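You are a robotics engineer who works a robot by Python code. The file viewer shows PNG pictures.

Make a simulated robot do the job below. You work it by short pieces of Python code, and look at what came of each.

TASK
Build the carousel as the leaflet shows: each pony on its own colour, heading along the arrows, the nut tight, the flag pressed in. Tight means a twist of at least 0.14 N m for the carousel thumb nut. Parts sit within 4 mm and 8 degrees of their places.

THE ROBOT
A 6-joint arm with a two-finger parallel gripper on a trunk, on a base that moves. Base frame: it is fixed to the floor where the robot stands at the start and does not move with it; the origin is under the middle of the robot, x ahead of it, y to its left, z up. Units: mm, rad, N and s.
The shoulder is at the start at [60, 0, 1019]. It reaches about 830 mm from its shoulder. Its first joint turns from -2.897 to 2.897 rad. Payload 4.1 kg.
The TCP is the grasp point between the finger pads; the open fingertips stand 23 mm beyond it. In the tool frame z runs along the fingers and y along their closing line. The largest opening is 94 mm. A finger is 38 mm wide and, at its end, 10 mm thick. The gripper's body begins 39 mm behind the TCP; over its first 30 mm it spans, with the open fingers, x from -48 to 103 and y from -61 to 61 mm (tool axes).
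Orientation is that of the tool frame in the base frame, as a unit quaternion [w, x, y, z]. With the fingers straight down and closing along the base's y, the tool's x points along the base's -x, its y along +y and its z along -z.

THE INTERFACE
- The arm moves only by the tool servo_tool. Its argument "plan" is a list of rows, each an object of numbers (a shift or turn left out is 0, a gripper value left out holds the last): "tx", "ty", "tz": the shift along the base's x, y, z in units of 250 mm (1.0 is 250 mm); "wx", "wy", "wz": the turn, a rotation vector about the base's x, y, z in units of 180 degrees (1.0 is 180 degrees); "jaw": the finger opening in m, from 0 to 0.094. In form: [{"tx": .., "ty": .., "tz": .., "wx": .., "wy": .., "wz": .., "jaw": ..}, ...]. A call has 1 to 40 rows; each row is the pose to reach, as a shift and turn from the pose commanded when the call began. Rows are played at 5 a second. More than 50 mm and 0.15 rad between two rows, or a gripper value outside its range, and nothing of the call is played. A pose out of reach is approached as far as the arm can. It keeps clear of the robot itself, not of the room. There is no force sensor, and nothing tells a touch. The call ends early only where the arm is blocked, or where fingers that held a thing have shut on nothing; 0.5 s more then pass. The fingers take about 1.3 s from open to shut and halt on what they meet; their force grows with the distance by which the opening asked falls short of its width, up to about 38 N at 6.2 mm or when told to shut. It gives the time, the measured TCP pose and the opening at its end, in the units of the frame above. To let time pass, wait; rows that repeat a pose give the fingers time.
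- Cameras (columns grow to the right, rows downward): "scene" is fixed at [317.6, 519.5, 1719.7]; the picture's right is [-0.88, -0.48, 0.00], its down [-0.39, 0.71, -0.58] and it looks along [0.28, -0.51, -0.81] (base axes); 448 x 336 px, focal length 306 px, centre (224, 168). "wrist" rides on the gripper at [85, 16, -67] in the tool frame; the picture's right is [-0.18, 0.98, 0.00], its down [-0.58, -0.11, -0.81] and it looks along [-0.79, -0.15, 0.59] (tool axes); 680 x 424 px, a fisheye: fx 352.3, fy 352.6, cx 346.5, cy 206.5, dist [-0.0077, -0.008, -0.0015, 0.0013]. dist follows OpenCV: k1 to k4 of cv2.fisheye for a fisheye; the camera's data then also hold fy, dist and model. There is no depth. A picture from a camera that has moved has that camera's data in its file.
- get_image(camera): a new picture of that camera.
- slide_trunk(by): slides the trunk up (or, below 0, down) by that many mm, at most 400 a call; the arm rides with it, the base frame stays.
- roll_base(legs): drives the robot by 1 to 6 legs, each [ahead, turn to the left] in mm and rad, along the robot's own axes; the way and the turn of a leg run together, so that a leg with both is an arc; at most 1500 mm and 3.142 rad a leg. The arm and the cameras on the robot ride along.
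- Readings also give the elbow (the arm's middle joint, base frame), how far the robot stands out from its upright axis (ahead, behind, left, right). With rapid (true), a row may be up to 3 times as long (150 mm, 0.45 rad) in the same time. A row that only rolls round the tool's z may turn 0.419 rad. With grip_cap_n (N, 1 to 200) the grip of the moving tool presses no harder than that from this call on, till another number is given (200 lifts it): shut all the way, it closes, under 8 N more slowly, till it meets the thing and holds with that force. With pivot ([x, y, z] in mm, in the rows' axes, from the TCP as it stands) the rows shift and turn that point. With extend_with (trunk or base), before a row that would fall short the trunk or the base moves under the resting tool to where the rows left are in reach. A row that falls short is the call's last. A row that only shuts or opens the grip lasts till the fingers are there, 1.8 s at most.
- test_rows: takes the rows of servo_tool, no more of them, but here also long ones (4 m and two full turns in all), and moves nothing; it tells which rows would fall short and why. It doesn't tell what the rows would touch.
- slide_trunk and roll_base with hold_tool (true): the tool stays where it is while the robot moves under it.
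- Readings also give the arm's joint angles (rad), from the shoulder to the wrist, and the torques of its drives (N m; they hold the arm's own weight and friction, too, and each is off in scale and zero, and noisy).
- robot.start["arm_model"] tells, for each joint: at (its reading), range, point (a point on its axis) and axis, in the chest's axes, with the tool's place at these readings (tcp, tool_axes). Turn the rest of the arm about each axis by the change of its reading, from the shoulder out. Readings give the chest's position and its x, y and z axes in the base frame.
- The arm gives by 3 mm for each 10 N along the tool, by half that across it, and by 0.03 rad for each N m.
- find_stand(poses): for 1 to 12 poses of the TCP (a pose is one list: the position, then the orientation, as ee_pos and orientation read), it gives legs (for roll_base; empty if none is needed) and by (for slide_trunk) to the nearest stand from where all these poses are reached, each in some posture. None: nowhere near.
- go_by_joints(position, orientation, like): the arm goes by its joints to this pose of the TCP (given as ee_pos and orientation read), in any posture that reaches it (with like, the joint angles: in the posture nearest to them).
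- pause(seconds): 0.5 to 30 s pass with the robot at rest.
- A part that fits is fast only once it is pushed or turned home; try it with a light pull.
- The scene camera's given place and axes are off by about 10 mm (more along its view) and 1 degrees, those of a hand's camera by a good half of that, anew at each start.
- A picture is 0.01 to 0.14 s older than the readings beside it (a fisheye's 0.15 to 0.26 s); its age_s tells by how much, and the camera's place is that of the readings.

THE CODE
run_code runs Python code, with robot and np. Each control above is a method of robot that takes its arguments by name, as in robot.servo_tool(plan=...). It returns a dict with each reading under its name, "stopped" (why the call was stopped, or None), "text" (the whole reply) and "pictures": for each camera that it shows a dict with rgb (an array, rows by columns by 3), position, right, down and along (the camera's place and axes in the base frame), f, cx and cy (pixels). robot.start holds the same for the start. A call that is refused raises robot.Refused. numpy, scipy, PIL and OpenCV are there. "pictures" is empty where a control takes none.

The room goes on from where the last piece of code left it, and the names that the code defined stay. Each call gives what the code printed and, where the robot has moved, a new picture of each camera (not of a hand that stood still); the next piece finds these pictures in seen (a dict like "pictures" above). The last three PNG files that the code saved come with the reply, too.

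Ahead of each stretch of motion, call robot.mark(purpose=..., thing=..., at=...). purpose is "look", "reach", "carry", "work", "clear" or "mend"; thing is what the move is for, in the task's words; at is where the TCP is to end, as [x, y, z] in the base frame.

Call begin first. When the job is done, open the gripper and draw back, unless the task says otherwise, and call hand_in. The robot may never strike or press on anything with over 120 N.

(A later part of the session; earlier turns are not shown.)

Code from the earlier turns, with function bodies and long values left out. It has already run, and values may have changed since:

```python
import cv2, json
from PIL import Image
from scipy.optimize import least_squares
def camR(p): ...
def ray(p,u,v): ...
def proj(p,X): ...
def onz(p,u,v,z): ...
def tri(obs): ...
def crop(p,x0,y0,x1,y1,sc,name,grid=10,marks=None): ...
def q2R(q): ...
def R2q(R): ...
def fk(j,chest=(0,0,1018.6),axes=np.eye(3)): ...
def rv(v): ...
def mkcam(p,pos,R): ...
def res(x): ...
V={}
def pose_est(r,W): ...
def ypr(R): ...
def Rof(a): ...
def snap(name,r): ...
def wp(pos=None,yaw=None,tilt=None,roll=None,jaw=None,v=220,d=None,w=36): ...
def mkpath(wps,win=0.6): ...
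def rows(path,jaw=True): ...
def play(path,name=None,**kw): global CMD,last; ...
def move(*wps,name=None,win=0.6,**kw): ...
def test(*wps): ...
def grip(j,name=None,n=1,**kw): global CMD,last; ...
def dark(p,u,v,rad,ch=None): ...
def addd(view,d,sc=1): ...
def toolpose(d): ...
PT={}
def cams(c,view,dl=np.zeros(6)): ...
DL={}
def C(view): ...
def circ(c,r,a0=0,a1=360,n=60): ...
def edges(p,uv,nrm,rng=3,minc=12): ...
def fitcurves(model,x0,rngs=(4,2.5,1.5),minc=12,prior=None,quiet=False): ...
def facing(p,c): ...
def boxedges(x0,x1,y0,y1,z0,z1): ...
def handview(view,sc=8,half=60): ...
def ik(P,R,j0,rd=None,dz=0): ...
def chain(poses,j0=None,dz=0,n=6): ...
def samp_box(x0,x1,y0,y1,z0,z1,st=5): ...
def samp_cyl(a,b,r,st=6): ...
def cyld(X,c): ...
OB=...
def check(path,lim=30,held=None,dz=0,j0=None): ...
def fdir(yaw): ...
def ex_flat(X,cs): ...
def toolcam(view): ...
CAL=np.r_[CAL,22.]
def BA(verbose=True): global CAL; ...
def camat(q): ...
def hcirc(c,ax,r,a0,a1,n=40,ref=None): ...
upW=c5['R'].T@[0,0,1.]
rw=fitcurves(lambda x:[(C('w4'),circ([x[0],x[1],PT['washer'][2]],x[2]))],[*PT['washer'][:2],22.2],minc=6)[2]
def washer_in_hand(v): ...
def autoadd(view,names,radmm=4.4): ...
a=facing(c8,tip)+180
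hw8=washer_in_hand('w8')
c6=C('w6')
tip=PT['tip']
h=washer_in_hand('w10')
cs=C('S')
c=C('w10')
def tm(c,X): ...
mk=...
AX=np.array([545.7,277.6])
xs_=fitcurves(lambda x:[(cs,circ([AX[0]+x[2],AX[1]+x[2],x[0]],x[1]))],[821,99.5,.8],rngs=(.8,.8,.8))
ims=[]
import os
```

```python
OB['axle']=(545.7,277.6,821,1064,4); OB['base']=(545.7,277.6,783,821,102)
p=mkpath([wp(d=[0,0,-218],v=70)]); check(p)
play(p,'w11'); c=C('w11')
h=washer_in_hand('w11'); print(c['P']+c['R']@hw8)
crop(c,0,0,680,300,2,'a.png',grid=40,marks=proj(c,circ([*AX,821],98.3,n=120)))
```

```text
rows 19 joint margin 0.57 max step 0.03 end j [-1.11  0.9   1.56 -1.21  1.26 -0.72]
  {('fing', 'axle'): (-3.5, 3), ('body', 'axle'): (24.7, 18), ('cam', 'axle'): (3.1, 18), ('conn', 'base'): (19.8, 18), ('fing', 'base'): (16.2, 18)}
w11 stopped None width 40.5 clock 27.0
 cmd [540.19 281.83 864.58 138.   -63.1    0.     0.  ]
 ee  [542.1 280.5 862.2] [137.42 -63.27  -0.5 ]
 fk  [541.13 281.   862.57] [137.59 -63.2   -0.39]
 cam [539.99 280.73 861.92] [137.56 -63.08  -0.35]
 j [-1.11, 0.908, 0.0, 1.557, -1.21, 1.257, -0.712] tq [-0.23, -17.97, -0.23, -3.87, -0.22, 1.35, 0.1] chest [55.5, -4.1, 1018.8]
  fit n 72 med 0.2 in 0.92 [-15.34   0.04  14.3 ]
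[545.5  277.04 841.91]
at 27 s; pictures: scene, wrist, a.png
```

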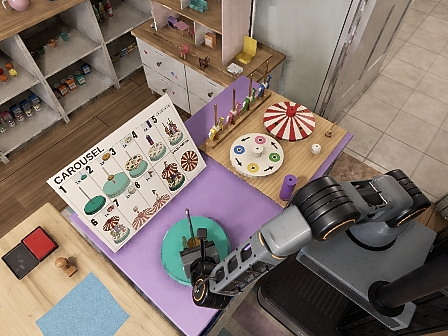

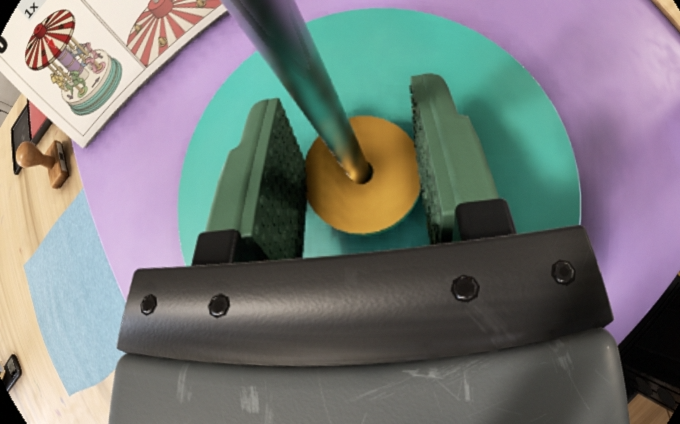

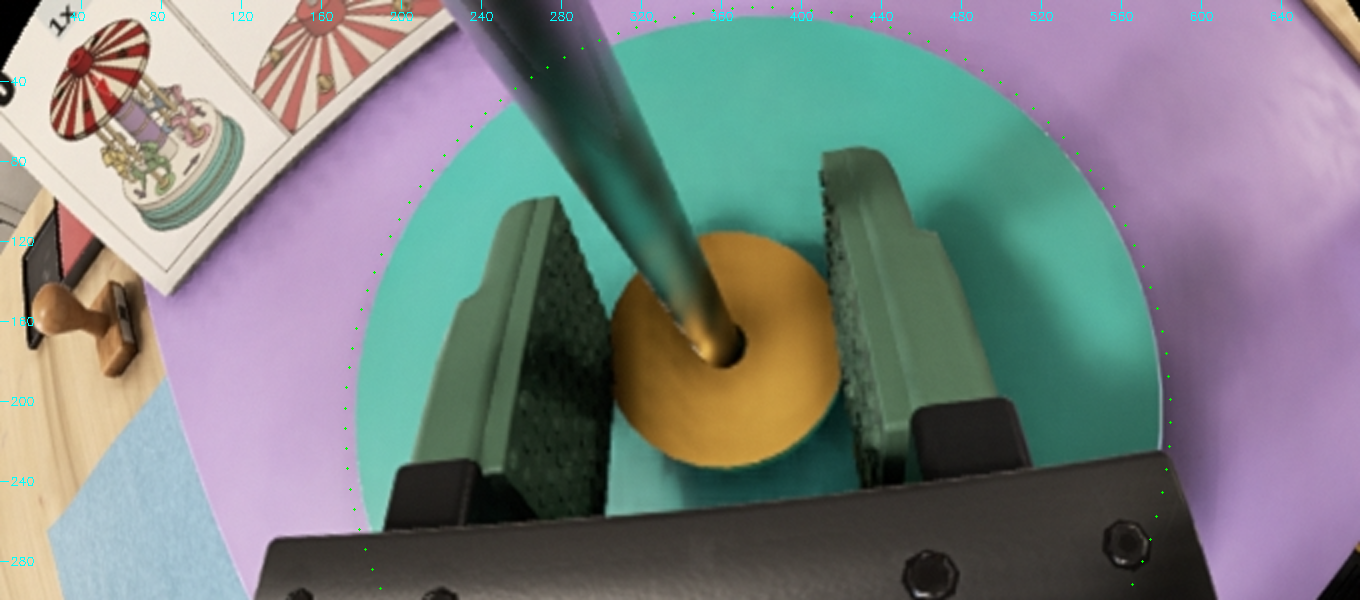

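```python
c11=C('w11'); c6=C('w6'); c7=C('w7')
def ang(c,u,v,z=820): 
    X=onz(c,u,v,z); return np.degrees(np.arctan2(X[1]-AX[1],X[0]-AX[0]))
arcs=[(c11,ang(c11,250,55),ang(c11,181,235)),(c11,ang(c11,560,115),ang(c11,315,18)),(c6,ang(c6,311,139),ang(c6,299,140)),(c6,ang(c6,375,249),ang(c6,380,234)),(c7,ang(c7,412,127),ang(c7,401,125))]
print([(a,b) for _,a,b in arcs])
for r_ in (96,97,98): fitcurves(lambda x:[(c,circ(x,r_,a,b)) for c,a,b in arcs[:2]],[*AX,816+(98.3-r_)*1.5])
xb=fitcurves(lambda x:[(c,circ(x[:3],x[3],a,b,60 if c is c11 else 15)) for c,a,b in arcs],[*AX,818,97],rngs=(3,2,1.5))
def line_sil(c,p0,p1,r,n=40):
    p0=np.array(p0,float); p1=np.array(p1,float); d=(p1-p0)/np.linalg.norm(p1-p0); w=c['position']-p0; w-=d*(w@d); L=np.linalg.norm(w); w/=L; u=np.cross(d,w)
    t=np.linspace(0,1,n)[:,None]; cs_=r/L; sn=np.sqrt(1-cs_**2)
    return [(c,p0+t*(p1-p0)+r*(cs_*w+s_*sn*u)) for s_ in (1,-1)]
xa=fitcurves(lambda x:line_sil(c11,[x[0],x[1],850],[x[0]+x[2]*.7,x[1]+x[2]*.7,925],x[3]),[*AX,0,4],prior=lambda x:(x[3]-4)*3)
def scdiff(a,b,box,sc,name):
    x0,y0,x1,y1=box; A=V[a]['S']['rgb'][y0:y1,x0:x1]; B=V[b]['S']['rgb'][y0:y1,x0:x1]
    D=np.clip(128+1.5*(B.astype(float)-A),0,255).astype(np.uint8)
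    Image.fromarray(cv2.resize(np.hstack([B,D]),None,fx=sc,fy=sc,interpolation=cv2.INTER_CUBIC)).save(name)
scdiff('start','w11',(150,195,245,295),8,'a.png')
```

```text
[(np.float64(-8.135214170198555), np.float64(55.3295817898654)), (np.float64(-118.39576021239641), np.float64(-32.01443122126475)), (np.float64(-52.255038213248895), np.float64(-42.99182483945674)), (np.float64(-162.19050333339263), np.float64(-151.2051029915373)), (np.float64(-63.92199314885136), np.float64(-56.24544866579949))]
  fit n 120 med 0.2 in 0.97 [545.13 277.41 819.93]
  fit n 120 med 0.2 in 0.97 [545.47 277.28 818.43]
  fit n 120 med 0.2 in 0.96 [545.82 277.16 816.92]
  fit n 138 med 0.2 in 0.95 [544.85 277.51 821.14  95.2 ]
  fit n 79 med 0.18 in 0.86 [546.24 277.43   0.     4.  ]
at 27 s; pictures: a.png
```

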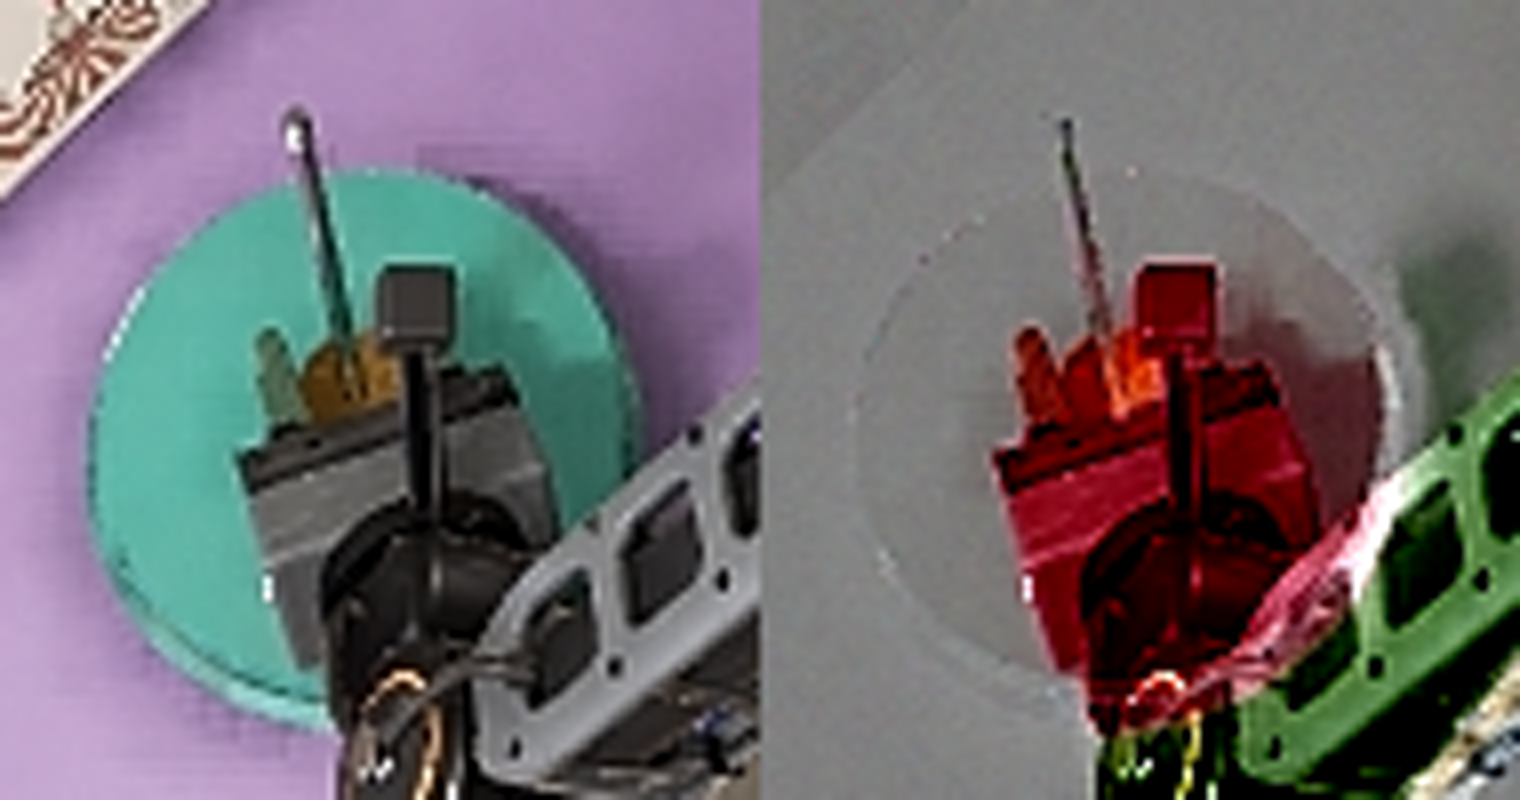

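```python
PL=PT['plat'].copy(); print(PL)
OB.update({'disc':(*PL[:2],788,803.7,98),'hub':(*PL[:2],788,834,19),'column':(*PT['col'][:2],788,893.5,20),'nut':(*PT['nut'][:2],788,818,19),'tray':(480,-230,700,788,330),'washer':(*AX,820,830,22),'leaf1':(740,0,783,850,55),'leaf2':(780,200,783,850,55),'leaf3':(820,400,783,850,55)})
robot.mark(purpose='carry',thing='carousel washer',at=[540,282,852])
move(wp(d=[0,0,-12.5],v=25),name='w12',win=.4)
print(C('w12')['P']+C('w12')['R']@hw8); washer_in_hand('w12')
robot.mark(purpose='clear',thing='carousel washer',at=[498,320,880])
grip(58,name='w13')
pre=np.r_[PL[:2],866]-4*fdir(72)
pA=mkpath([wp(d=-55*fdir(138)+[0,0,25],v=120),wp([440,250,900],yaw=125),wp([455,110,905],yaw=105),wp(pre+[0,15,20],yaw=75),wp(pre,yaw=72,v=100)])
check(pA,lim=45); print(robot.test_rows(plan=rows(pA))['text'])
crop(C('w13'),200,50,540,270,3,'a.png',grid=40)
```

```text
[ 534.3  -134.26  833.98]
w12 stopped None width 40.5 clock 28.1
 cmd [540.19 281.83 852.08 138.   -63.1    0.     0.  ]
 ee  [540.3 282.5 852.2] [137.74 -63.15  -0.25]
 fk  [541.21 281.56 852.94] [137.83 -63.13  -0.06]
 cam [540.08 281.27 852.37] [137.85 -63.05  -0.04]
 j [-1.11, 0.932, 0.0, 1.545, -1.211, 1.253, -0.703] tq [0.4, -18.84, -0.64, -4.59, -0.77, 1.1, 0.19] chest [55.3, -4.1, 1018.7]
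[545.15 277.86 832.21]
  fit n 74 med 0.19 in 0.91 [-15.21   0.01  14.19]
w13 stopped None width 58.4 clock 28.9
 cmd [540.19 281.83 852.08 138.   -63.1    0.    58.  ]
 ee  [540.4 282.6 852.1] [137.74 -63.15  -0.25]
 fk  [541.42 281.72 852.57] [137.82 -63.13  -0.08]
 cam [540.17 281.42 852.27] [137.83 -63.03  -0.07]
 j [-1.11, 0.934, 0.0, 1.543, -1.211, 1.253, -0.703] tq [0.11, -18.71, -0.23, -4.29, -0.76, 1.07, 0.19] chest [55.3, -4.2, 1018.8]
rows 18 joint margin 0.56 max step 0.12 end j [-0.27  0.82  1.73 -1.    1.38 -0.55]
  {('body', 'base'): (24.5, 0), ('body', 'axle'): (28.3, 0), ('body', 'washer'): (39.7, 0), ('conn', 'base'): (9.0, 0), ('conn', 'washer'): (42.7, 0), ('cam', 'axle'): (6.8, 0), ('link', 'base'): (35.4, 0), ('fing', 'base'): (5.4, 0), ('fing', 'axle'): (21.5, 3), ('fing', 'washer'): (6.5, 0), ('j5', 'axle'): (43.1, 10), ('fing', 'hub'): (12.0, 17), ('fing', 'disc'): (34.9, 17), ('body', 'hub'): (40.6, 17), ('conn', 'disc'): (38.5, 17), ('conn', 'hub'): (43.1, 17)}
every row is in reach
at 29 s; pictures: scene, wrist, a.png
```

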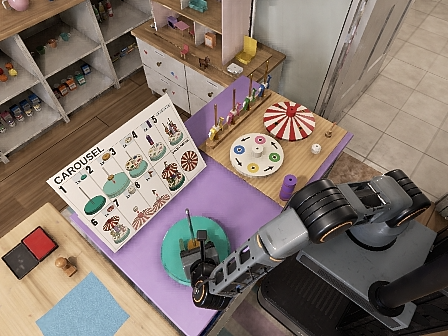

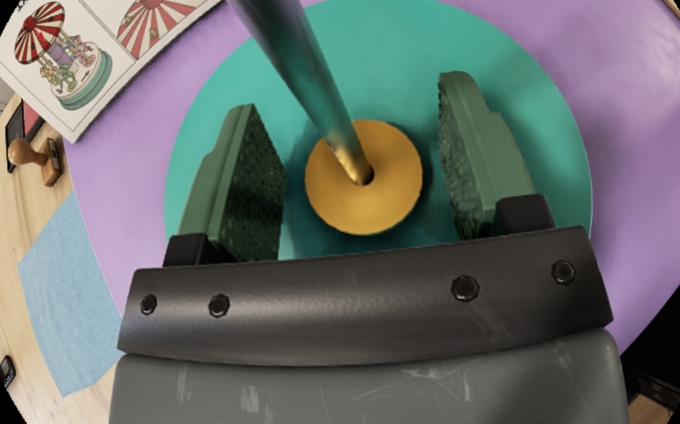

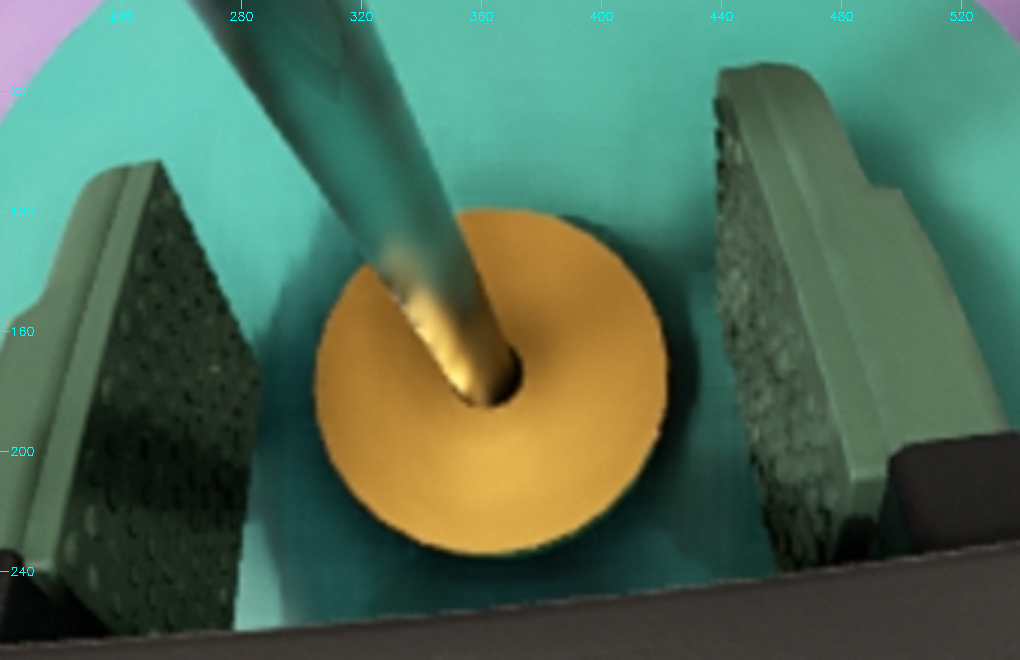

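```python
c=C('w13')
xw13=fitcurves(lambda x:[(c,circ(x,rw,10,310))],[545.3,277.8,829])
arcs=[(c,-8,55),(c,-118,-70)]
fitcurves(lambda x:[(c,circ([x[0],x[1],xw13[2]-9.4],x[2],a,b)) for c,a,b in arcs],[*AX,96.5])
if xw13[2]<831.5:
    robot.mark(purpose='reach',thing='carousel platform',at=[535,-130,834])
    play(pA,'p1'); crop(C('p1'),0,0,680,300,2,'a.png',grid=40,marks=proj(C('p1'),[PT[k] for k in PT]))
```

```text
fit n 60 med 0.2 in 1.0 [545.21 277.96 828.95]
  fit n 119 med 0.12 in 1.0 [545.64 277.91  97.08]
p1 stopped None width 58.4 clock 33.0
 cmd [ 535.53 -130.46  866.     72.    -63.1     0.     58.  ]
 ee  [ 535.2 -130.9  865.3] [ 72.54 -63.12   0.64]
 fk  [ 535.56 -129.55  864.98] [ 72.6  -63.11   0.55]
 cam [ 534.78 -130.09  865.41] [ 72.56 -63.07   0.52]
 j [-0.272, 0.824, 0.0, 1.726, -0.995, 1.384, -0.557] tq [0.15, -16.6, -0.51, -3.24, -0.73, 1.09, 0.21] chest [55.3, -4.3, 1018.8]
at 33 s; pictures: scene, wrist, a.png
```

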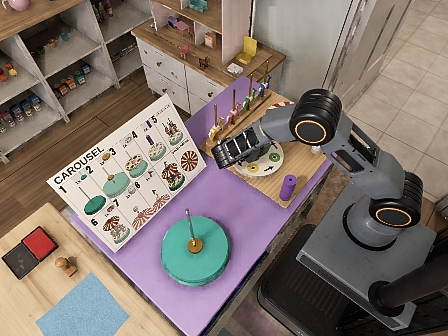

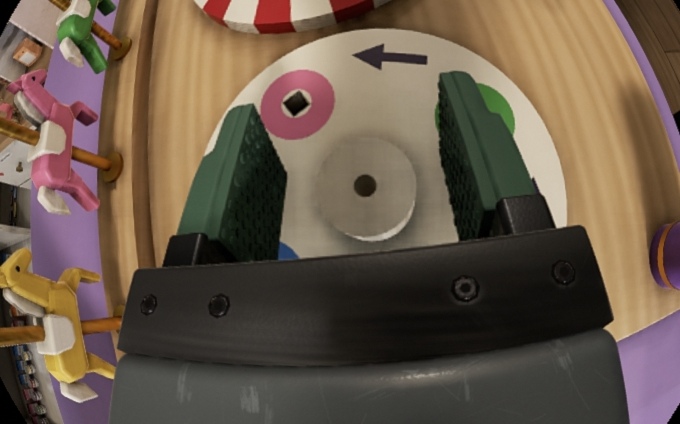

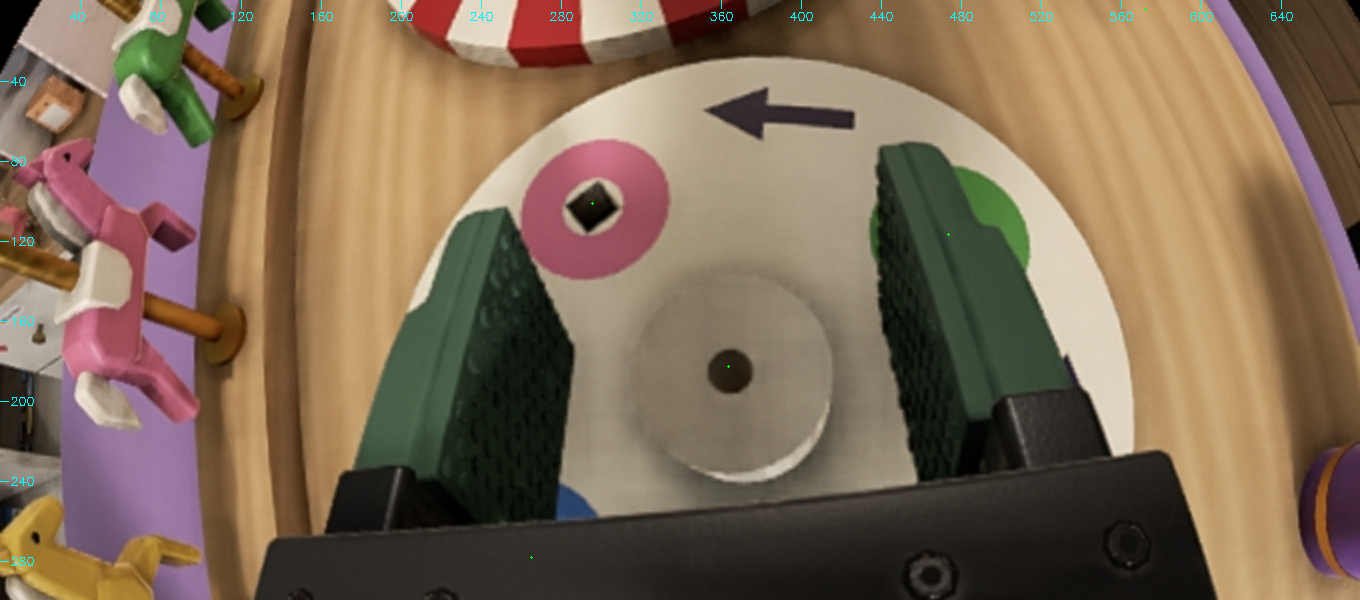

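```python
addd('p1',{'plat':(364.5,185.3,17),'pinkhole':(296,102.5,14)})
BA(); c=C('p1'); PL=PT['plat'].copy(); zd=PT['pinkhole'][2]
c1=C('w1'); a1=facing(c1,PL)
def dang(c,u,v,ctr,z):
    X=onz(c,u,v,z); return np.degrees(np.arctan2(X[1]-ctr[1],X[0]-ctr[0]))%360
aa=[(dang(c,470,52,PL,zd),dang(c,250,80,PL,zd)),(dang(c,566,215,PL,zd),dang(c,520,95,PL,zd))]
xd=fitcurves(lambda x:[(c,circ(x[:3],x[3],*a)) for a in aa]+[(c1,circ(x[:3],x[3])),(C('w6'),circ(x[:3],x[3],0,190))],[*PL[:2],zd,95],rngs=(4,2,1))
fitcurves(lambda x:[(c,circ([x[0],x[1],zd],x[2],*a)) for a in aa],[*PL[:2],xd[3]])
fitcurves(lambda x:[(c1,circ([xd[0],xd[1],x[0]],xd[3],a1-50,a1+50))],[788],rngs=(2,1.5),minc=5)
xh=fitcurves(lambda x:[(c,circ([x[0],x[1],PL[2]],x[2]))],[*PL[:2],19.5],rngs=(2,1.5),minc=4)
print('rel',PL-c['P'],'h',(PL-c['P'])@fdir(72.5),'lat',(PL-c['P'])@c['R'][:,1],'corner',c['P']+c['R']@[-19,0,23])
```

```text
cost 50.54859813569493 142
mount [ 79.19  12.56 -70.18] [0.59 0.2  0.66] [-0.37 -0.34  0.2 ] [0.13 0.13 0.15] intr -0.06072776033897076 [ 0.83  0.65 17.85  0.82 22.03]
scene [  1.15  -5.03 -13.6 ] [ 1.5   0.81 -0.07]
bluehole [ 598.21 -118.42  803.6 ] [0.69 0.69 0.59]
cA [ 434.81 -316.52  814.85] [0.52 0.38 0.52]
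cB [ 526.27 -294.17  814.86] [0.86 0.52 0.61]
cD [ 457.02 -408.49  814.87] [0.78 0.53 0.64]
canopy [ 491.87 -351.5   857.69] [0.72 0.44 0.65]
col [377.33 -26.94 893.05] [0.38 0.51 0.6 ]
greenhole [ 470.21 -149.6   803.6 ] [0.41 0.4  0.57]
nut [ 350.23 -259.94  817.76] [0.36 0.31 0.49]
pinkhole [ 549.78 -198.39  803.54] [0.45 0.48 0.57]
plat [ 534.25 -134.    833.8 ] [0.36 0.4  0.59]
tip [ 545.76  277.12 1065.3 ] [0.65 0.46 1.2 ]
tray [356.66  12.99 787.62] [0.94 1.21 1.37]
washer [ 355.08 -198.38  797.39] [0.34 0.34 0.59]
yellowhole [518.93 -69.88 803.63] [0.41 0.44 0.58]
p1 [-0.   -0.56  0.19] [-0.01  0.   -0.  ]
rolled [ 0.07 -0.03  0.06] [-0.01 -0.01 -0.01]
start [0.21 0.24 0.01] [ 0.02 -0.03  0.03]
w1 [-0.38  0.47 -0.8 ] [0.01 0.04 0.08]
w2 [-0.3  -2.27  0.7 ] [-0.02  0.01 -0.1 ]
w3 [ 0.53 -0.01 -0.05] [-0.01 -0.02 -0.02]
w4 [-0.28  0.69 -0.18] [0.01 0.02 0.04]
w6 [ 0.01  0.17 -0.04] [-0.01 -0.01  0.04]
w7 [-0.19 -0.15  0.14] [-0.04  0.02 -0.02]
w8 [ 0.11  0.22 -0.24] [ 0.09 -0.01 -0.02]
w9 [ 0.25 -0.14  0.16] [-0.03 -0.02  0.04]
res ('f', 93.9) [-0.87  0.66 -0.54  1.69  0.39 -0.13 -0.41 -2.1 ]
res ('w1', 'tray') [-0.96  0.25]
res ('w6', 'tray') [0.2  1.06]
res ('S', 'tray') [0.78 0.09]
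  fit n 229 med 0.1 in 0.99 [ 534.28 -134.09  803.76   98.34]
  fit n 120 med 0.1 in 1.0 [ 534.29 -134.1    98.47]
  fit n 58 med 0.22 in 0.9 [788.05]
  fit n 52 med 0.23 in 0.85 [ 534.23 -134.02   20.02]
rel [ -1.08  -3.51 -31.52] h 3.673554929335155 lat -0.1954822650382983 corner [ 531.55 -141.79  837.98]
at 33 s; pictures: none, as the robot has not moved
```

```python
move(wp(d=[0,0,-31],v=50),name='p2')
c=C('p2'); u=dark(c,*proj(c,PL),20); print('hub in tool',c['R'].T@(onz(c,*u,PL[2])-c['P']))
r=grip(0,name='p3',grip_cap_n=30)
c=C('p3'); u=dark(c,*proj(c,PL),20); print('hub in tool',c['R'].T@(onz(c,*u,PL[2])-c['P']),onz(c,*u,PL[2]))
```

```text
p2 stopped None width 58.4 clock 34.7
 cmd [ 535.53 -130.46  835.     72.    -63.1     0.     58.  ]
 ee  [ 534.2 -132.3  835.9] [ 72.49 -63.15   0.41]
 fk  [ 535.02 -130.12  835.93] [ 72.44 -63.1    0.36]
 cam [ 534.21 -131.15  835.49] [ 72.69 -63.06   0.64]
 j [-0.271, 0.895, 0.0, 1.705, -1.005, 1.356, -0.513] tq [-0.17, -16.64, -0.18, -3.15, -0.57, 1.08, 0.2] chest [55.3, -4.3, 1018.8]
hub in tool [-0.71 -0.33  3.1 ]
p3 stopped None width 38.7 clock 35.9
 cmd [ 535.53 -130.46  835.     72.    -63.1     0.      0.  ]
 ee  [ 534.2 -132.2  835.7] [ 72.76 -63.     0.5 ]
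 fk  [ 535.03 -130.23  834.98] [ 72.45 -63.1    0.26]
 cam [ 534.11 -130.99  835.21] [ 72.64 -63.08   0.53]
 j [-0.271, 0.897, 0.0, 1.705, -1.007, 1.354, -0.511] tq [-0.02, -17.29, -0.35, -3.49, -0.57, 1.09, 0.15] chest [55.2, -4.3, 1018.8]
hub in tool [-0.05  0.07  2.92] [ 533.82 -133.22  833.8 ]
at 36 s; pictures: scene, wrist
```

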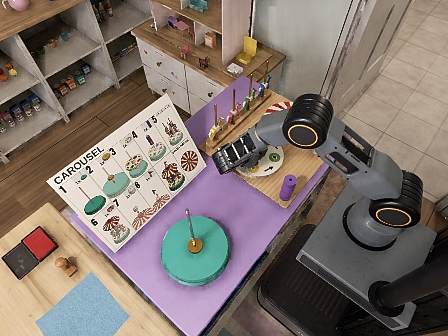

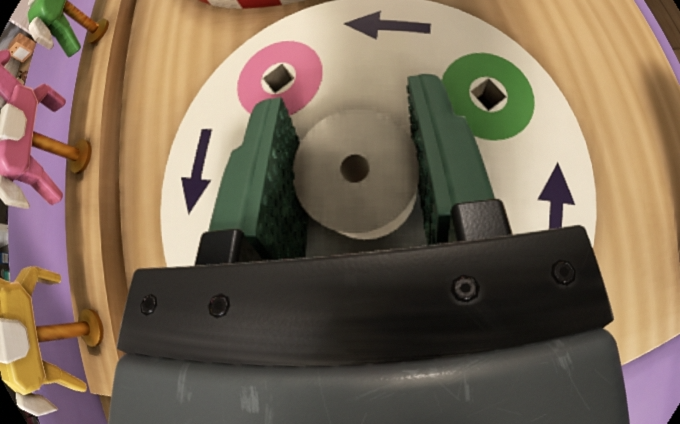

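```python
c=C('p3'); upP=c['R'].T@[0,0,1.]; hp0=c['R'].T@(onz(c,*u,PL[2])-c['P'])
def tang(T,u_,v_,ctr,ax):
    o,d=ray(T,u_,v_); X=o+d*((ctr-o)@ax)/(d@ax)-ctr; v=np.array([0,1.,0]); v=v-ax*(v@ax); v/=np.linalg.norm(v); uu=np.cross(v,ax); return np.degrees(np.arctan2(X@v,X@uu))%360
T=toolcam('p3'); dc=hp0-30.1*upP
parcs=[(tang(T,164,245,dc,upP),tang(T,270,14,dc,upP)),(tang(T,470,10,dc,upP),tang(T,596,215,dc,upP))]; print(parcs)
def plat_in_hand(v,rng=(3,2,1.2)):
    T=toolcam(v)
    def m(x):
        ax=rv([0,x[3]/100,x[4]/100])@upP
        return [(T,hcirc(x[:3]-30.1*ax,ax,98.4,*a,60)) for a in parcs]+[(T,hcirc(x[:3],ax,x[5],0,360,30)),(T,hcirc(x[:3],ax,20,125,235,20)),(T,hcirc(x[:3],ax,20,-55,55,20))]
    x=fitcurves(m,[*hp0,0,0,4.5],rngs=rng,minc=5); return x[:3],rv([0,x[3]/100,x[4]/100])@upP
print(plat_in_hand('p3'))
held=np.vstack([hcirc(hp0-d_*upP,upP,r_,0,360,int(r_*1.5)) for d_ in (30,46) for r_ in (20,40,60,80,98.4)])
for k in ('disc','hub'): OB.pop(k,None)
Rr=Rof([138,-63.1,.3]); tgt=np.r_[545.6,277.7,1064+8+45.8]-Rr@hp0
p=mkpath([wp(d=[0,0,50],v=100),wp([530,30,1085],yaw=100),wp([538,150,1142],yaw=125),wp(tgt+[0,-15,12],yaw=138,roll=.3),wp(tgt,v=60)])
check(p,lim=45,held=held); t=robot.test_rows(plan=rows(p))['text']; print(t)
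if 'every row' in t:
    robot.mark(purpose='carry',thing='carousel platform',at=[544,279,876])
    play(p,'p4'); c=C('p4'); h,ax=plat_in_hand('p4'); print('top',tm(c,h),'bottom',tm(c,h-45.8*ax),'axis',100*c['R']@ax)
```

```text
[(np.float64(278.5396506231601), np.float64(201.45591009821274)), (np.float64(143.48177128366996), np.float64(76.91947336075933))]
  fit n 186 med 0.1 in 0.98 [-0.33 -0.    3.27 -0.   -0.01  4.47]
(array([-0.33, -0.  ,  3.27]), array([ 0.89,  0.  , -0.45]))
rows 20 joint margin 0.45 max step 0.09 end j [-1.1   0.49  1.42 -1.1   1.48 -1.24]
  {('body', 'tray'): (42.0, 0), ('conn', 'tray'): (26.4, 0), ('fing', 'tray'): (22.9, 0), ('held', 'tray'): (2.6, 0), ('held', 'canopy'): (22.1, 1), ('held', 'axle'): (15.7, 17), ('fing', 'axle'): (28.3, 19)}
every row is in reach
p4 stopped None width 38.7 clock 40.2
 cmd [ 543.73  279.49 1119.17  138.    -63.1     0.3     0.  ]
 ee  [ 542.7  277.5 1119.4] [137.96 -63.14   0.31]
 fk  [ 544.67  278.64 1119.36] [137.87 -63.07   0.14]
 cam [ 543.39  276.61 1118.33] [138.05 -63.08   0.37]
 j [-1.101, 0.49, 0.0, 1.419, -1.103, 1.482, -1.237] tq [0.02, -17.31, -0.6, -7.65, -1.48, 0.7, 0.18] chest [55.4, -4.1, 1018.7]
  fit n 189 med 0.11 in 0.97 [-0.29  0.    3.27 -0.02 -0.02  4.45]
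top [[ 546.07  276.13 1117.42]] bottom [[ 546.11  276.16 1071.62]] axis [ -0.07  -0.06 100.  ]
at 40 s; pictures: scene, wrist
```

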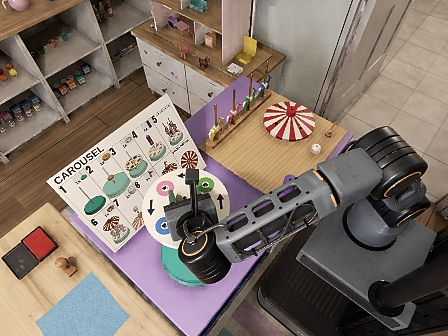

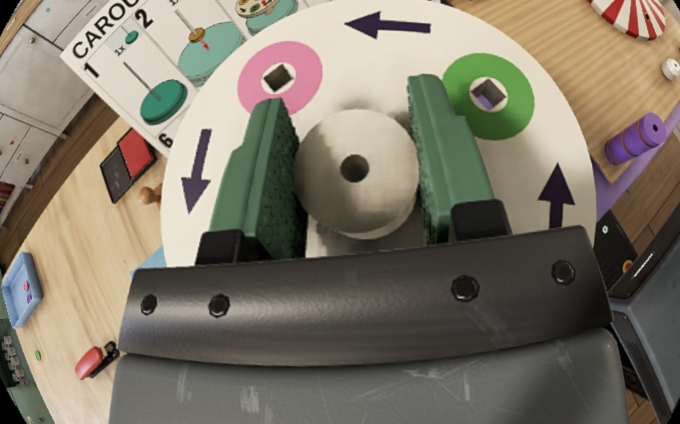

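```python
from scipy.sparse import lil_matrix
def gray(p): return cv2.cvtColor(p['rgb'],cv2.COLOR_RGB2GRAY)
def normg(p):
    g=gray(p).astype(np.float32); g=cv2.GaussianBlur(g,(0,0),.7); m=cv2.GaussianBlur(g,(0,0),6); sd=np.sqrt(cv2.GaussianBlur((g-m)**2,(0,0),6))
    return np.clip(128+45*(g-m)/(sd+6),0,255).astype(np.uint8)
def localBA(views,ref,mask,fixed=(),zg=783,nmax=220,show=None):
    cr=C(ref); g0=normg(cr)
    f0=cv2.goodFeaturesToTrack(gray(cr),nmax,.02,7,mask=mask.astype(np.uint8),blockSize=5).reshape(-1,2)
    X0=[]
    for u_ in f0:
        o,d=ray(cr,*u_); t=min((zg-o[2])/d[2] if d[2]<-.05 else 1200,1200); X0.append(o+d*t)
    X0=np.array(X0); tr={ref:(f0,np.ones(len(f0),bool))}
    for v in views:
        if v==ref: continue
        c=C(v); g=normg(c); ini=proj(c,X0).astype(np.float32)
        kw=dict(winSize=(13,13),maxLevel=1,flags=cv2.OPTFLOW_USE_INITIAL_FLOW,criteria=(3,50,.002))
        f1,st,er=cv2.calcOpticalFlowPyrLK(g0,g,f0,ini.copy(),**kw); fb,st2,_=cv2.calcOpticalFlowPyrLK(g,g0,f1,f0.copy(),**kw)
        ok=(st.ravel()>0)&(st2.ravel()>0)&(np.linalg.norm(fb-f0,axis=1)<.3)&(er.ravel()<14)&(f1[:,0]>6)&(f1[:,0]<673)&(f1[:,1]>6)&(f1[:,1]<417)
        tr[v]=(f1,ok)
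    keep=sum(tr[v][1].astype(int) for v in views)>=min(3,len(views)); 
    dl={v:DL.get(v,np.zeros(6)).copy() for v in views}; free=[v for v in views if v not in fixed]
    D0=np.array([ray(cr,*u_)[1] for u_ in f0]); E1=np.cross(D0,[.1,.2,.97]); E1/=np.linalg.norm(E1,axis=1)[:,None]; E2=np.cross(D0,E1)
    Q=np.c_[np.zeros((len(f0),2)),1000/np.linalg.norm(X0-cr['position'],axis=1)]
    for it in range(2):
        idx=np.where(keep)[0]; n=len(idx); nf=len(free)
        def f(x,ret=False):
            q=x[6*nf:].reshape(-1,3); d=D0[idx]+E1[idx]*q[:,:1]/352+E2[idx]*q[:,1:2]/352; r=[]
            for v in views:
                c=cams(CAL,v,x[6*free.index(v):][:6]*[1,1,1,.001,.001,.001] if v in free else dl[v])
                X=c['position']+d*1000+(cr['position']-c['position'])*q[:,2:]
                r.append((proj(c,X)-tr[v][0][idx])*tr[v][1][idx,None]/.15)
            if ret: return np.array(r)*.15
            return np.r_[np.ravel(r),(x[:6*nf].reshape(-1,6)/[.45,.45,.45,1,1,1]).ravel(),(q[:,2]-1.5)/2]
        x0=np.r_[np.ravel([dl[v]*[1,1,1,1000,1000,1000] for v in free]),Q[idx].ravel()]
        def jac(x):
            r0=f(x); J=np.zeros((len(r0),len(x)))
            for k in range(6*nf):
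                y=x.copy(); y[k]+=1e-4; J[:,k]=(f(y)-r0)/1e-4
            rowpt=np.r_[np.tile(np.repeat(np.arange(n),2),len(views)),np.zeros(6*nf,int),np.arange(n)]
            for k in range(3):
                y=x.copy(); y[6*nf+k::3]+=1e-4; J[np.arange(len(r0)),6*nf+3*rowpt+k]=(f(y)-r0)/1e-4
            return J
        o=least_squares(f,x0,jac=jac,loss='soft_l1',max_nfev=25); x=o.x
        for i,v in enumerate(free): dl[v]=x[6*i:6*i+6]*[1,1,1,.001,.001,.001]
        Q[idx]=x[6*nf:].reshape(-1,3); e=np.abs(f(x,True)).max((0,2)); keep[idx[e>.5]]=False
    print('pts',n,{v:int((tr[v][1]&keep).sum()) for v in views},'med',np.round(np.median(e),2))
    for v in free: DL[v]=dl[v]; print(' ',v,dl[v][:3],np.degrees(dl[v][3:]),'P',C(v)['P'],ypr(C(v)['R']),'P-cmd',C(v)['P']-V[v]['cmd'][:3])
    if show: crop(cr,0,0,680,424,2,show,grid=0,marks=f0[keep])
yy,xx=np.mgrid[:424,:680]
MB=np.ones((424,680),np.uint8); cv2.fillPoly(MB,[np.array([(100,424),(108,260),(150,220),(205,90),(290,88),(400,62),(500,60),(560,180),(610,220),(635,424)])],0); MB[np.hypot(xx-346,yy-206)>355]=0; MB[:7]=0; MB[:,:7]=0; MB[:,-7:]=0
M=MB.copy(); M[(xx>500)&(yy>150)]=0
localBA(['w7','w8','w9','w10','p4'],'w8',M,show='a.png')
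for v in ('w8','w9','w10'):
    c=C(v); print(v,'washer',tm(c,hw8))
    if v!='w10': fitcurves(lambda x:[(c,circ([x[0],x[1],1062.3],x[2],-87,43))],[*onz(c,364.8,179.5,1062.3)[:2],4],rngs=(1.4,1,1))
print(onz(C('w10'),359.8,170.3,1063.5))
c=C('p4'); print('top',tm(c,h),'bottom',tm(c,h-45.8*ax),'axis',100*c['R']@ax)
```

```text
pts 139 {'w7': 118, 'w8': 139, 'w9': 139, 'w10': 132, 'p4': 55} med 0.1
  w7 [-1.01 -0.41 -0.32] [-0.03  0.01 -0.09] P [ 521.85  300.55 1104.88] [137.7  -63.07  -0.1 ] P-cmd [-0.63  0.45 -0.66]
  w8 [-0.1   1.13 -0.48] [ 0.04  0.03 -0.01] P [ 539.78  282.83 1099.25] [137.81 -63.08  -0.12] P-cmd [-0.12  0.65 -2.03]
  w9 [ 0.09 -0.18  0.03] [-0.02 -0.03  0.05] P [ 542.01  281.28 1091.28] [137.8  -63.11  -0.11] P-cmd [ 1.02 -0.25 -0.99]
  w10 [0.03 0.66 0.28] [ 0.05 -0.03 -0.03] P [ 541.18  281.68 1081.56] [137.67 -63.19  -0.33] P-cmd [ 0.99 -0.15 -1.02]
  p4 [ 0.95 -0.48  0.45] [-0.03  0.02  0.07] P [ 544.97  277.53 1119.61] [138.08 -63.1    0.33] P-cmd [ 1.23 -1.96  0.45]
w8 washer [[ 544.12  279.01 1078.78]]
  fit n 60 med 0.2 in 0.95 [546.   277.82   3.77]
w9 washer [[ 546.37  277.45 1070.82]]
  fit n 60 med 0.19 in 1.0 [546.   277.61   3.86]
w10 washer [[ 545.58  277.87 1061.1 ]]
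[ 545.92  277.54 1063.5 ]
top [[ 547.02  275.66 1117.87]] bottom [[ 547.04  275.66 1072.07]] axis [ -0.04  -0.   100.  ]
at 40 s; pictures: a.png
```

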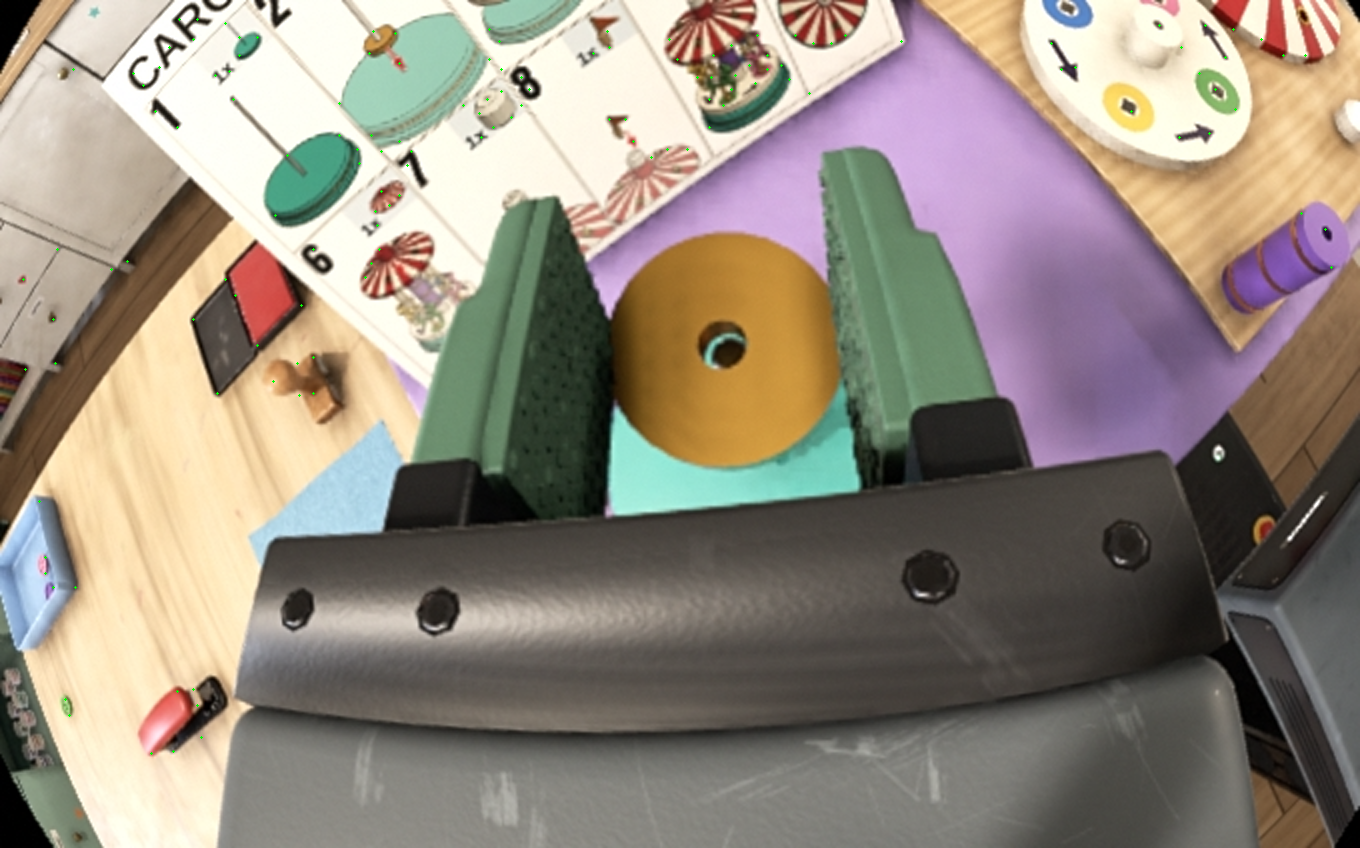

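```python
AX=np.array([546.0,277.65])
move(wp(d=[-0.8,1.5,-6.5],v=20),name='p5',win=.4)
M2=M.copy(); cv2.circle(M2,(378,205),228,0,-1)
localBA(['w7','w8','w9','w10','p4','p5'],'w8',M2,fixed=('w7','w8','w9','w10'))
h,ax=plat_in_hand('p5')
for v in ('p4','p5'):
    c=C(v); print('bottom',tm(c,h-45.8*ax),'axis',100*c['R']@ax)
```

```text
p5 stopped None width 38.7 clock 41.2
 cmd [ 542.93  280.99 1112.67  138.    -63.1     0.3     0.  ]
 ee  [ 542.8  282.  1112.6] [137.96 -63.14   0.31]
 fk  [ 543.25  281.69 1112.94] [138.02 -63.13   0.33]
 cam [ 542.01  281.17 1112.31] [138.21 -63.07   0.49]
 j [-1.107, 0.501, 0.0, 1.422, -1.103, 1.482, -1.223] tq [0.09, -17.5, -0.45, -7.59, -1.43, 0.77, 0.2] chest [55.4, -4.1, 1018.7]
pts 82 {'w7': 60, 'w8': 82, 'w9': 81, 'w10': 74, 'p4': 60, 'p5': 65} med 0.1
  p4 [ 0.87 -0.47  0.44] [-0.04  0.01  0.07] P [ 544.89  277.54 1119.61] [138.08 -63.11   0.32] P-cmd [ 1.15 -1.95  0.44]
  p5 [ 0.67 -0.84  0.88] [0.05 0.02 0.01] P [ 543.58  280.8  1113.63] [138.02 -63.06   0.32] P-cmd [ 0.65 -0.19  0.96]
  fit n 186 med 0.11 in 0.97 [-0.3   0.01  3.26  0.01 -0.01  4.45]
bottom [[ 546.97  275.66 1072.06]] axis [ -0.09   0.03 100.  ]
bottom [[ 545.65  278.94 1066.08]] axis [ -0.04  -0.03 100.  ]
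at 41 s; pictures: scene, wrist
```

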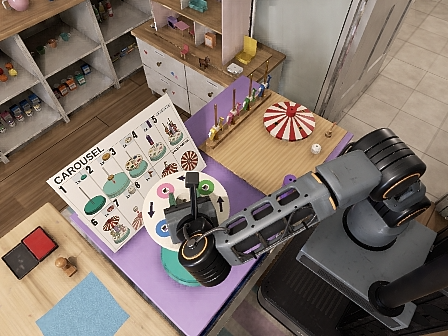

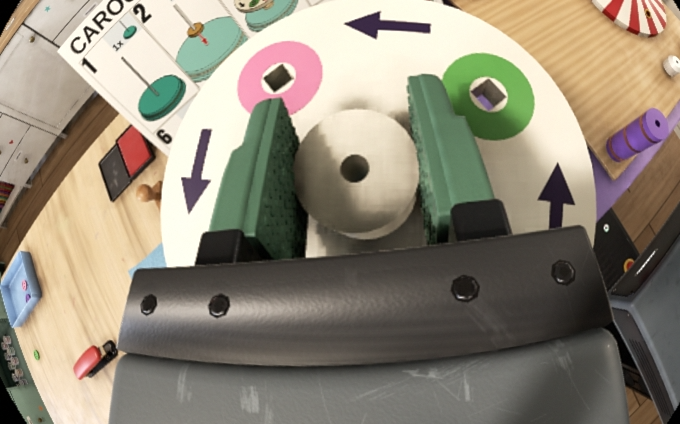

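```python
move(wp(d=[0.1,-1.25,-1.5],v=6),wp(d=[0,0,-8],v=12),name='p6',win=.4)
localBA(['w7','w8','w9','w10','p6'],'w8',M2,fixed=('w7','w8','w9','w10'))
h,ax=plat_in_hand('p6')
c=C('p6'); print('bottom',tm(c,h-45.8*ax),'axis',100*c['R']@ax)
```

```text
p6 stopped None width 38.7 clock 43.0
 cmd [ 543.03  279.74 1103.17  138.    -63.1     0.3     0.  ]
 ee  [ 542.7  279.2 1103.1] [138.01 -63.05   0.39]
 fk  [ 543.85  279.18 1103.23] [137.96 -63.14   0.27]
 cam [ 542.16  279.78 1102.28] [138.29 -63.01   0.59]
 j [-1.103, 0.504, 0.0, 1.447, -1.107, 1.466, -1.199] tq [0.22, -17.62, -0.4, -7.71, -1.33, 0.82, 0.16] chest [55.4, -4.1, 1018.7]
pts 85 {'w7': 62, 'w8': 84, 'w9': 84, 'w10': 76, 'p6': 71} med 0.1
  p6 [ 0.34 -0.57 -0.15] [ 0.03 -0.12  0.03] P [ 543.62  278.73 1102.86] [137.87 -63.16   0.14] P-cmd [ 0.59 -1.01 -0.3 ]
  fit n 185 med 0.11 in 0.96 [-0.28  0.01  3.26 -0.05 -0.02  4.45]
bottom [[ 545.76  276.89 1055.34]] axis [ -0.19  -0.06 100.  ]
at 43 s; pictures: scene, wrist
```

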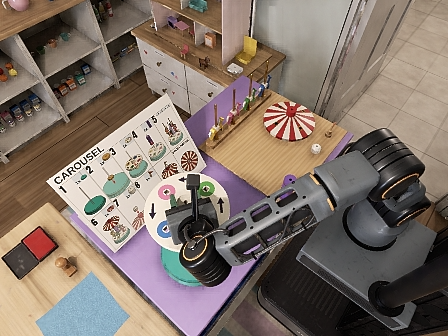

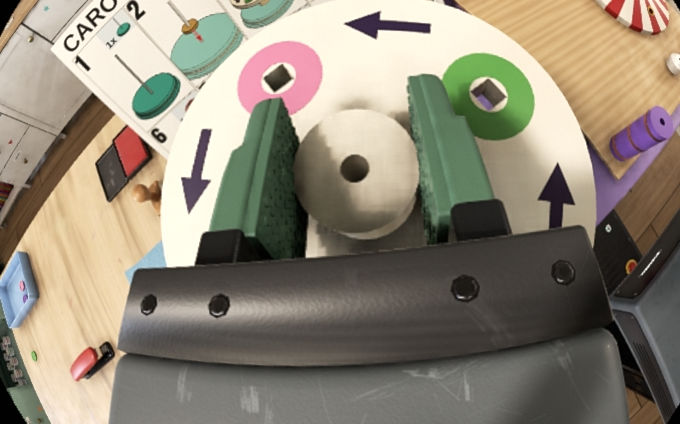

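```python
move(wp(d=[0,0.35,-50],v=45,roll=.4),wp([543.1,280.2,888],v=75,roll=.5),wp([543.1,280.2,876.3],v=25),name='p7')
h,ax=plat_in_hand('p7')
c=C('p7'); print('bottom',tm(c,h-45.8*ax),'axis',100*c['R']@ax)
scdiff('start','p7',(150,195,245,295),8,'a.png')
```

```text
p7 stopped None width 38.7 clock 47.6
 cmd [543.1 280.2 876.3 138.  -63.1   0.5   0. ]
 ee  [543.1 278.5 878.3] [137.89 -63.2    0.27]
 fk  [543.47 279.93 877.11] [138.18 -63.17   0.4 ]
 cam [541.89 280.2  877.08] [137.99 -63.15   0.17]
 j [-1.105, 0.88, 0.0, 1.557, -1.201, 1.267, -0.747] tq [-1.01, -16.01, -0.13, -4.45, -0.28, 0.23, 0.2] chest [55.2, -4.6, 1018.9]
  fit n 173 med 0.1 in 0.94 [-0.31 -0.02  3.23 -0.04 -0.09  4.5 ]
bottom [[545.16 277.82 829.8 ]] axis [ -0.09   0.11 100.  ]
at 48 s; pictures: scene, wrist, a.png
```

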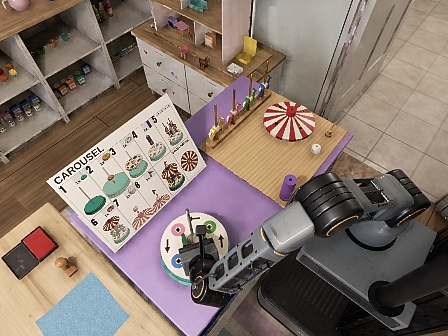

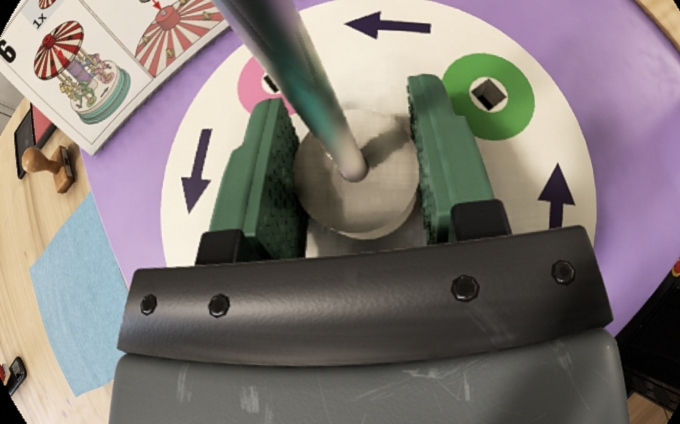

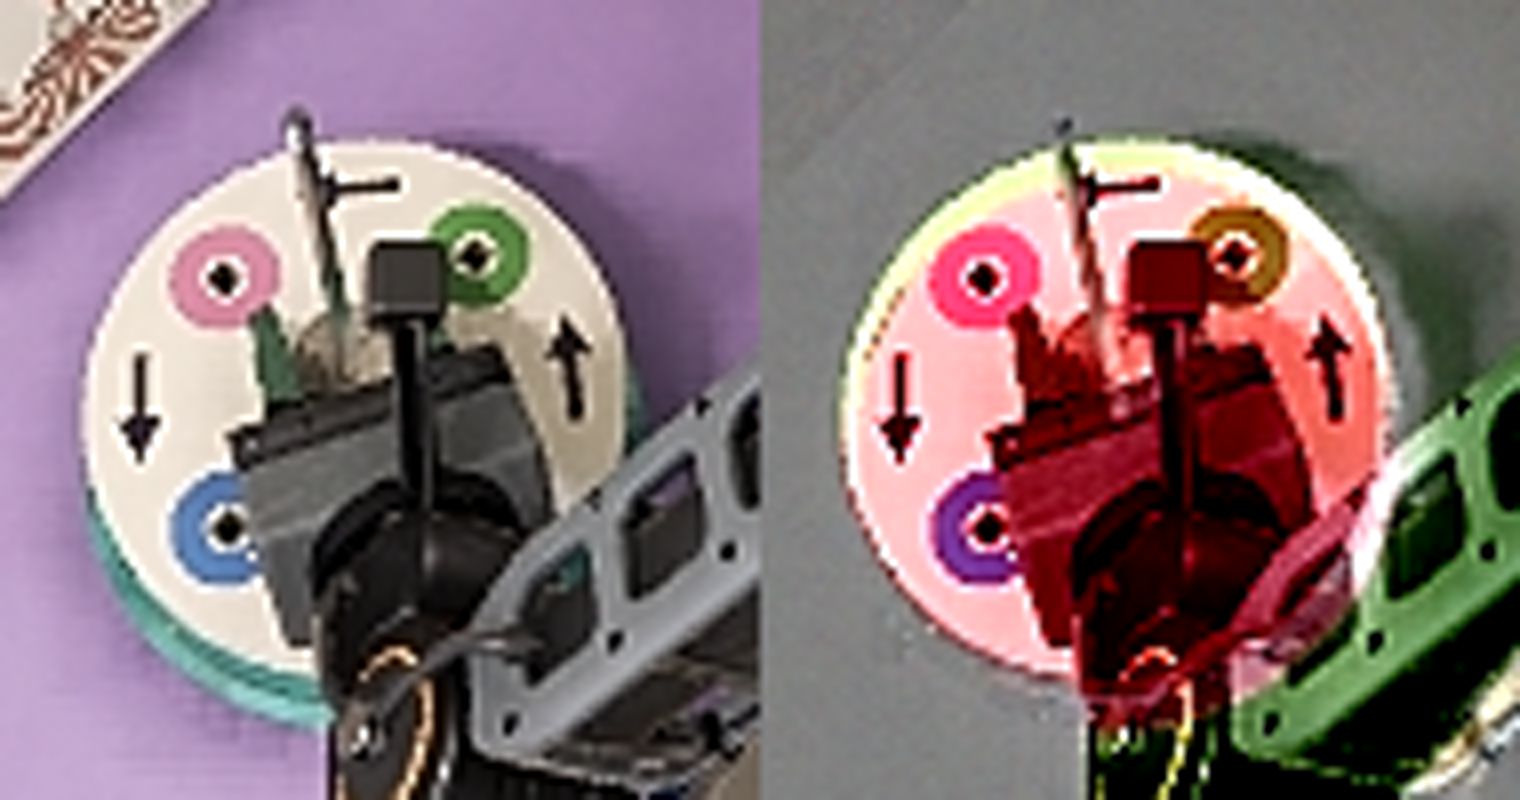

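```python
OB.update({'disc':(*AX,829,845.2,98.5),'hub':(*AX,829,875.3,20),'axle':(*AX,821,1064,4)}); OB.pop('washer',None)
CO=PT['col'].copy()
robot.mark(purpose='clear',thing='carousel platform',at=[498,320,900])
grip(60,name='p8')
pre=np.r_[CO[:2],905]-4*fdir(85)
p=mkpath([wp(d=-58*fdir(138)+[0,0,30],v=120,roll=0),wp([435,260,930],yaw=125),wp(pre+[3,45,20],yaw=87),wp(pre,yaw=85,v=90)])
check(p,lim=35); t=robot.test_rows(plan=rows(p))['text']; print(t)
if 'every row' in t:
    robot.mark(purpose='reach',thing='carousel column',at=[378,-23,878])
    play(p,'c1'); crop(C('c1'),0,0,680,300,2,'a.png',grid=40,marks=proj(C('c1'),circ(CO,20)))
```

```text
p8 stopped None width 59.5 clock 48.4
 cmd [543.1 280.2 876.3 138.  -63.1   0.5  60. ]
 ee  [542.5 280.3 876.7] [138.04 -63.31   0.31]
 fk  [542.85 281.2  875.97] [138.2  -63.28   0.42]
 cam [542.73 280.76 875.77] [138.   -63.18   0.36]
 j [-1.107, 0.883, 0.0, 1.555, -1.201, 1.269, -0.745] tq [0.28, -18.15, -0.29, -4.93, -0.72, 1.03, 0.2] chest [55.2, -4.2, 1018.7]
rows 17 joint margin 0.21 max step 0.10 end j [-0.69  0.43  2.35 -0.88  1.32 -0.31]
  {('body', 'axle'): (25.0, 0), ('body', 'disc'): (24.4, 0), ('body', 'hub'): (29.0, 0), ('conn', 'base'): (33.2, 0), ('conn', 'disc'): (9.0, 0), ('cam', 'axle'): (3.4, 0), ('fing', 'base'): (29.6, 0), ('fing', 'axle'): (24.4, 3), ('fing', 'disc'): (5.4, 0), ('fing', 'hub'): (9.8, 0), ('fing', 'column'): (9.9, 14), ('body', 'column'): (29.9, 16), ('conn', 'column'): (34.8, 16)}
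every row is in reach
c1 stopped None width 59.5 clock 52.2
 cmd [377.68 -22.96 905.    85.   -63.1    0.    60.  ]
 ee  [376.1 -23.4 905.5] [ 84.88 -62.72   0.01]
 fk  [378.39 -23.29 905.11] [ 85.16 -62.8   -0.06]
 cam [377.48 -24.57 904.43] [ 85.27 -62.73   0.14]
 j [-0.689, 0.426, 0.0, 2.354, -0.88, 1.312, -0.311] tq [0.24, -10.84, -0.42, -2.03, -0.43, 1.3, 0.1] chest [55.3, -4.3, 1018.8]
at 52 s; pictures: scene, wrist, a.png
```

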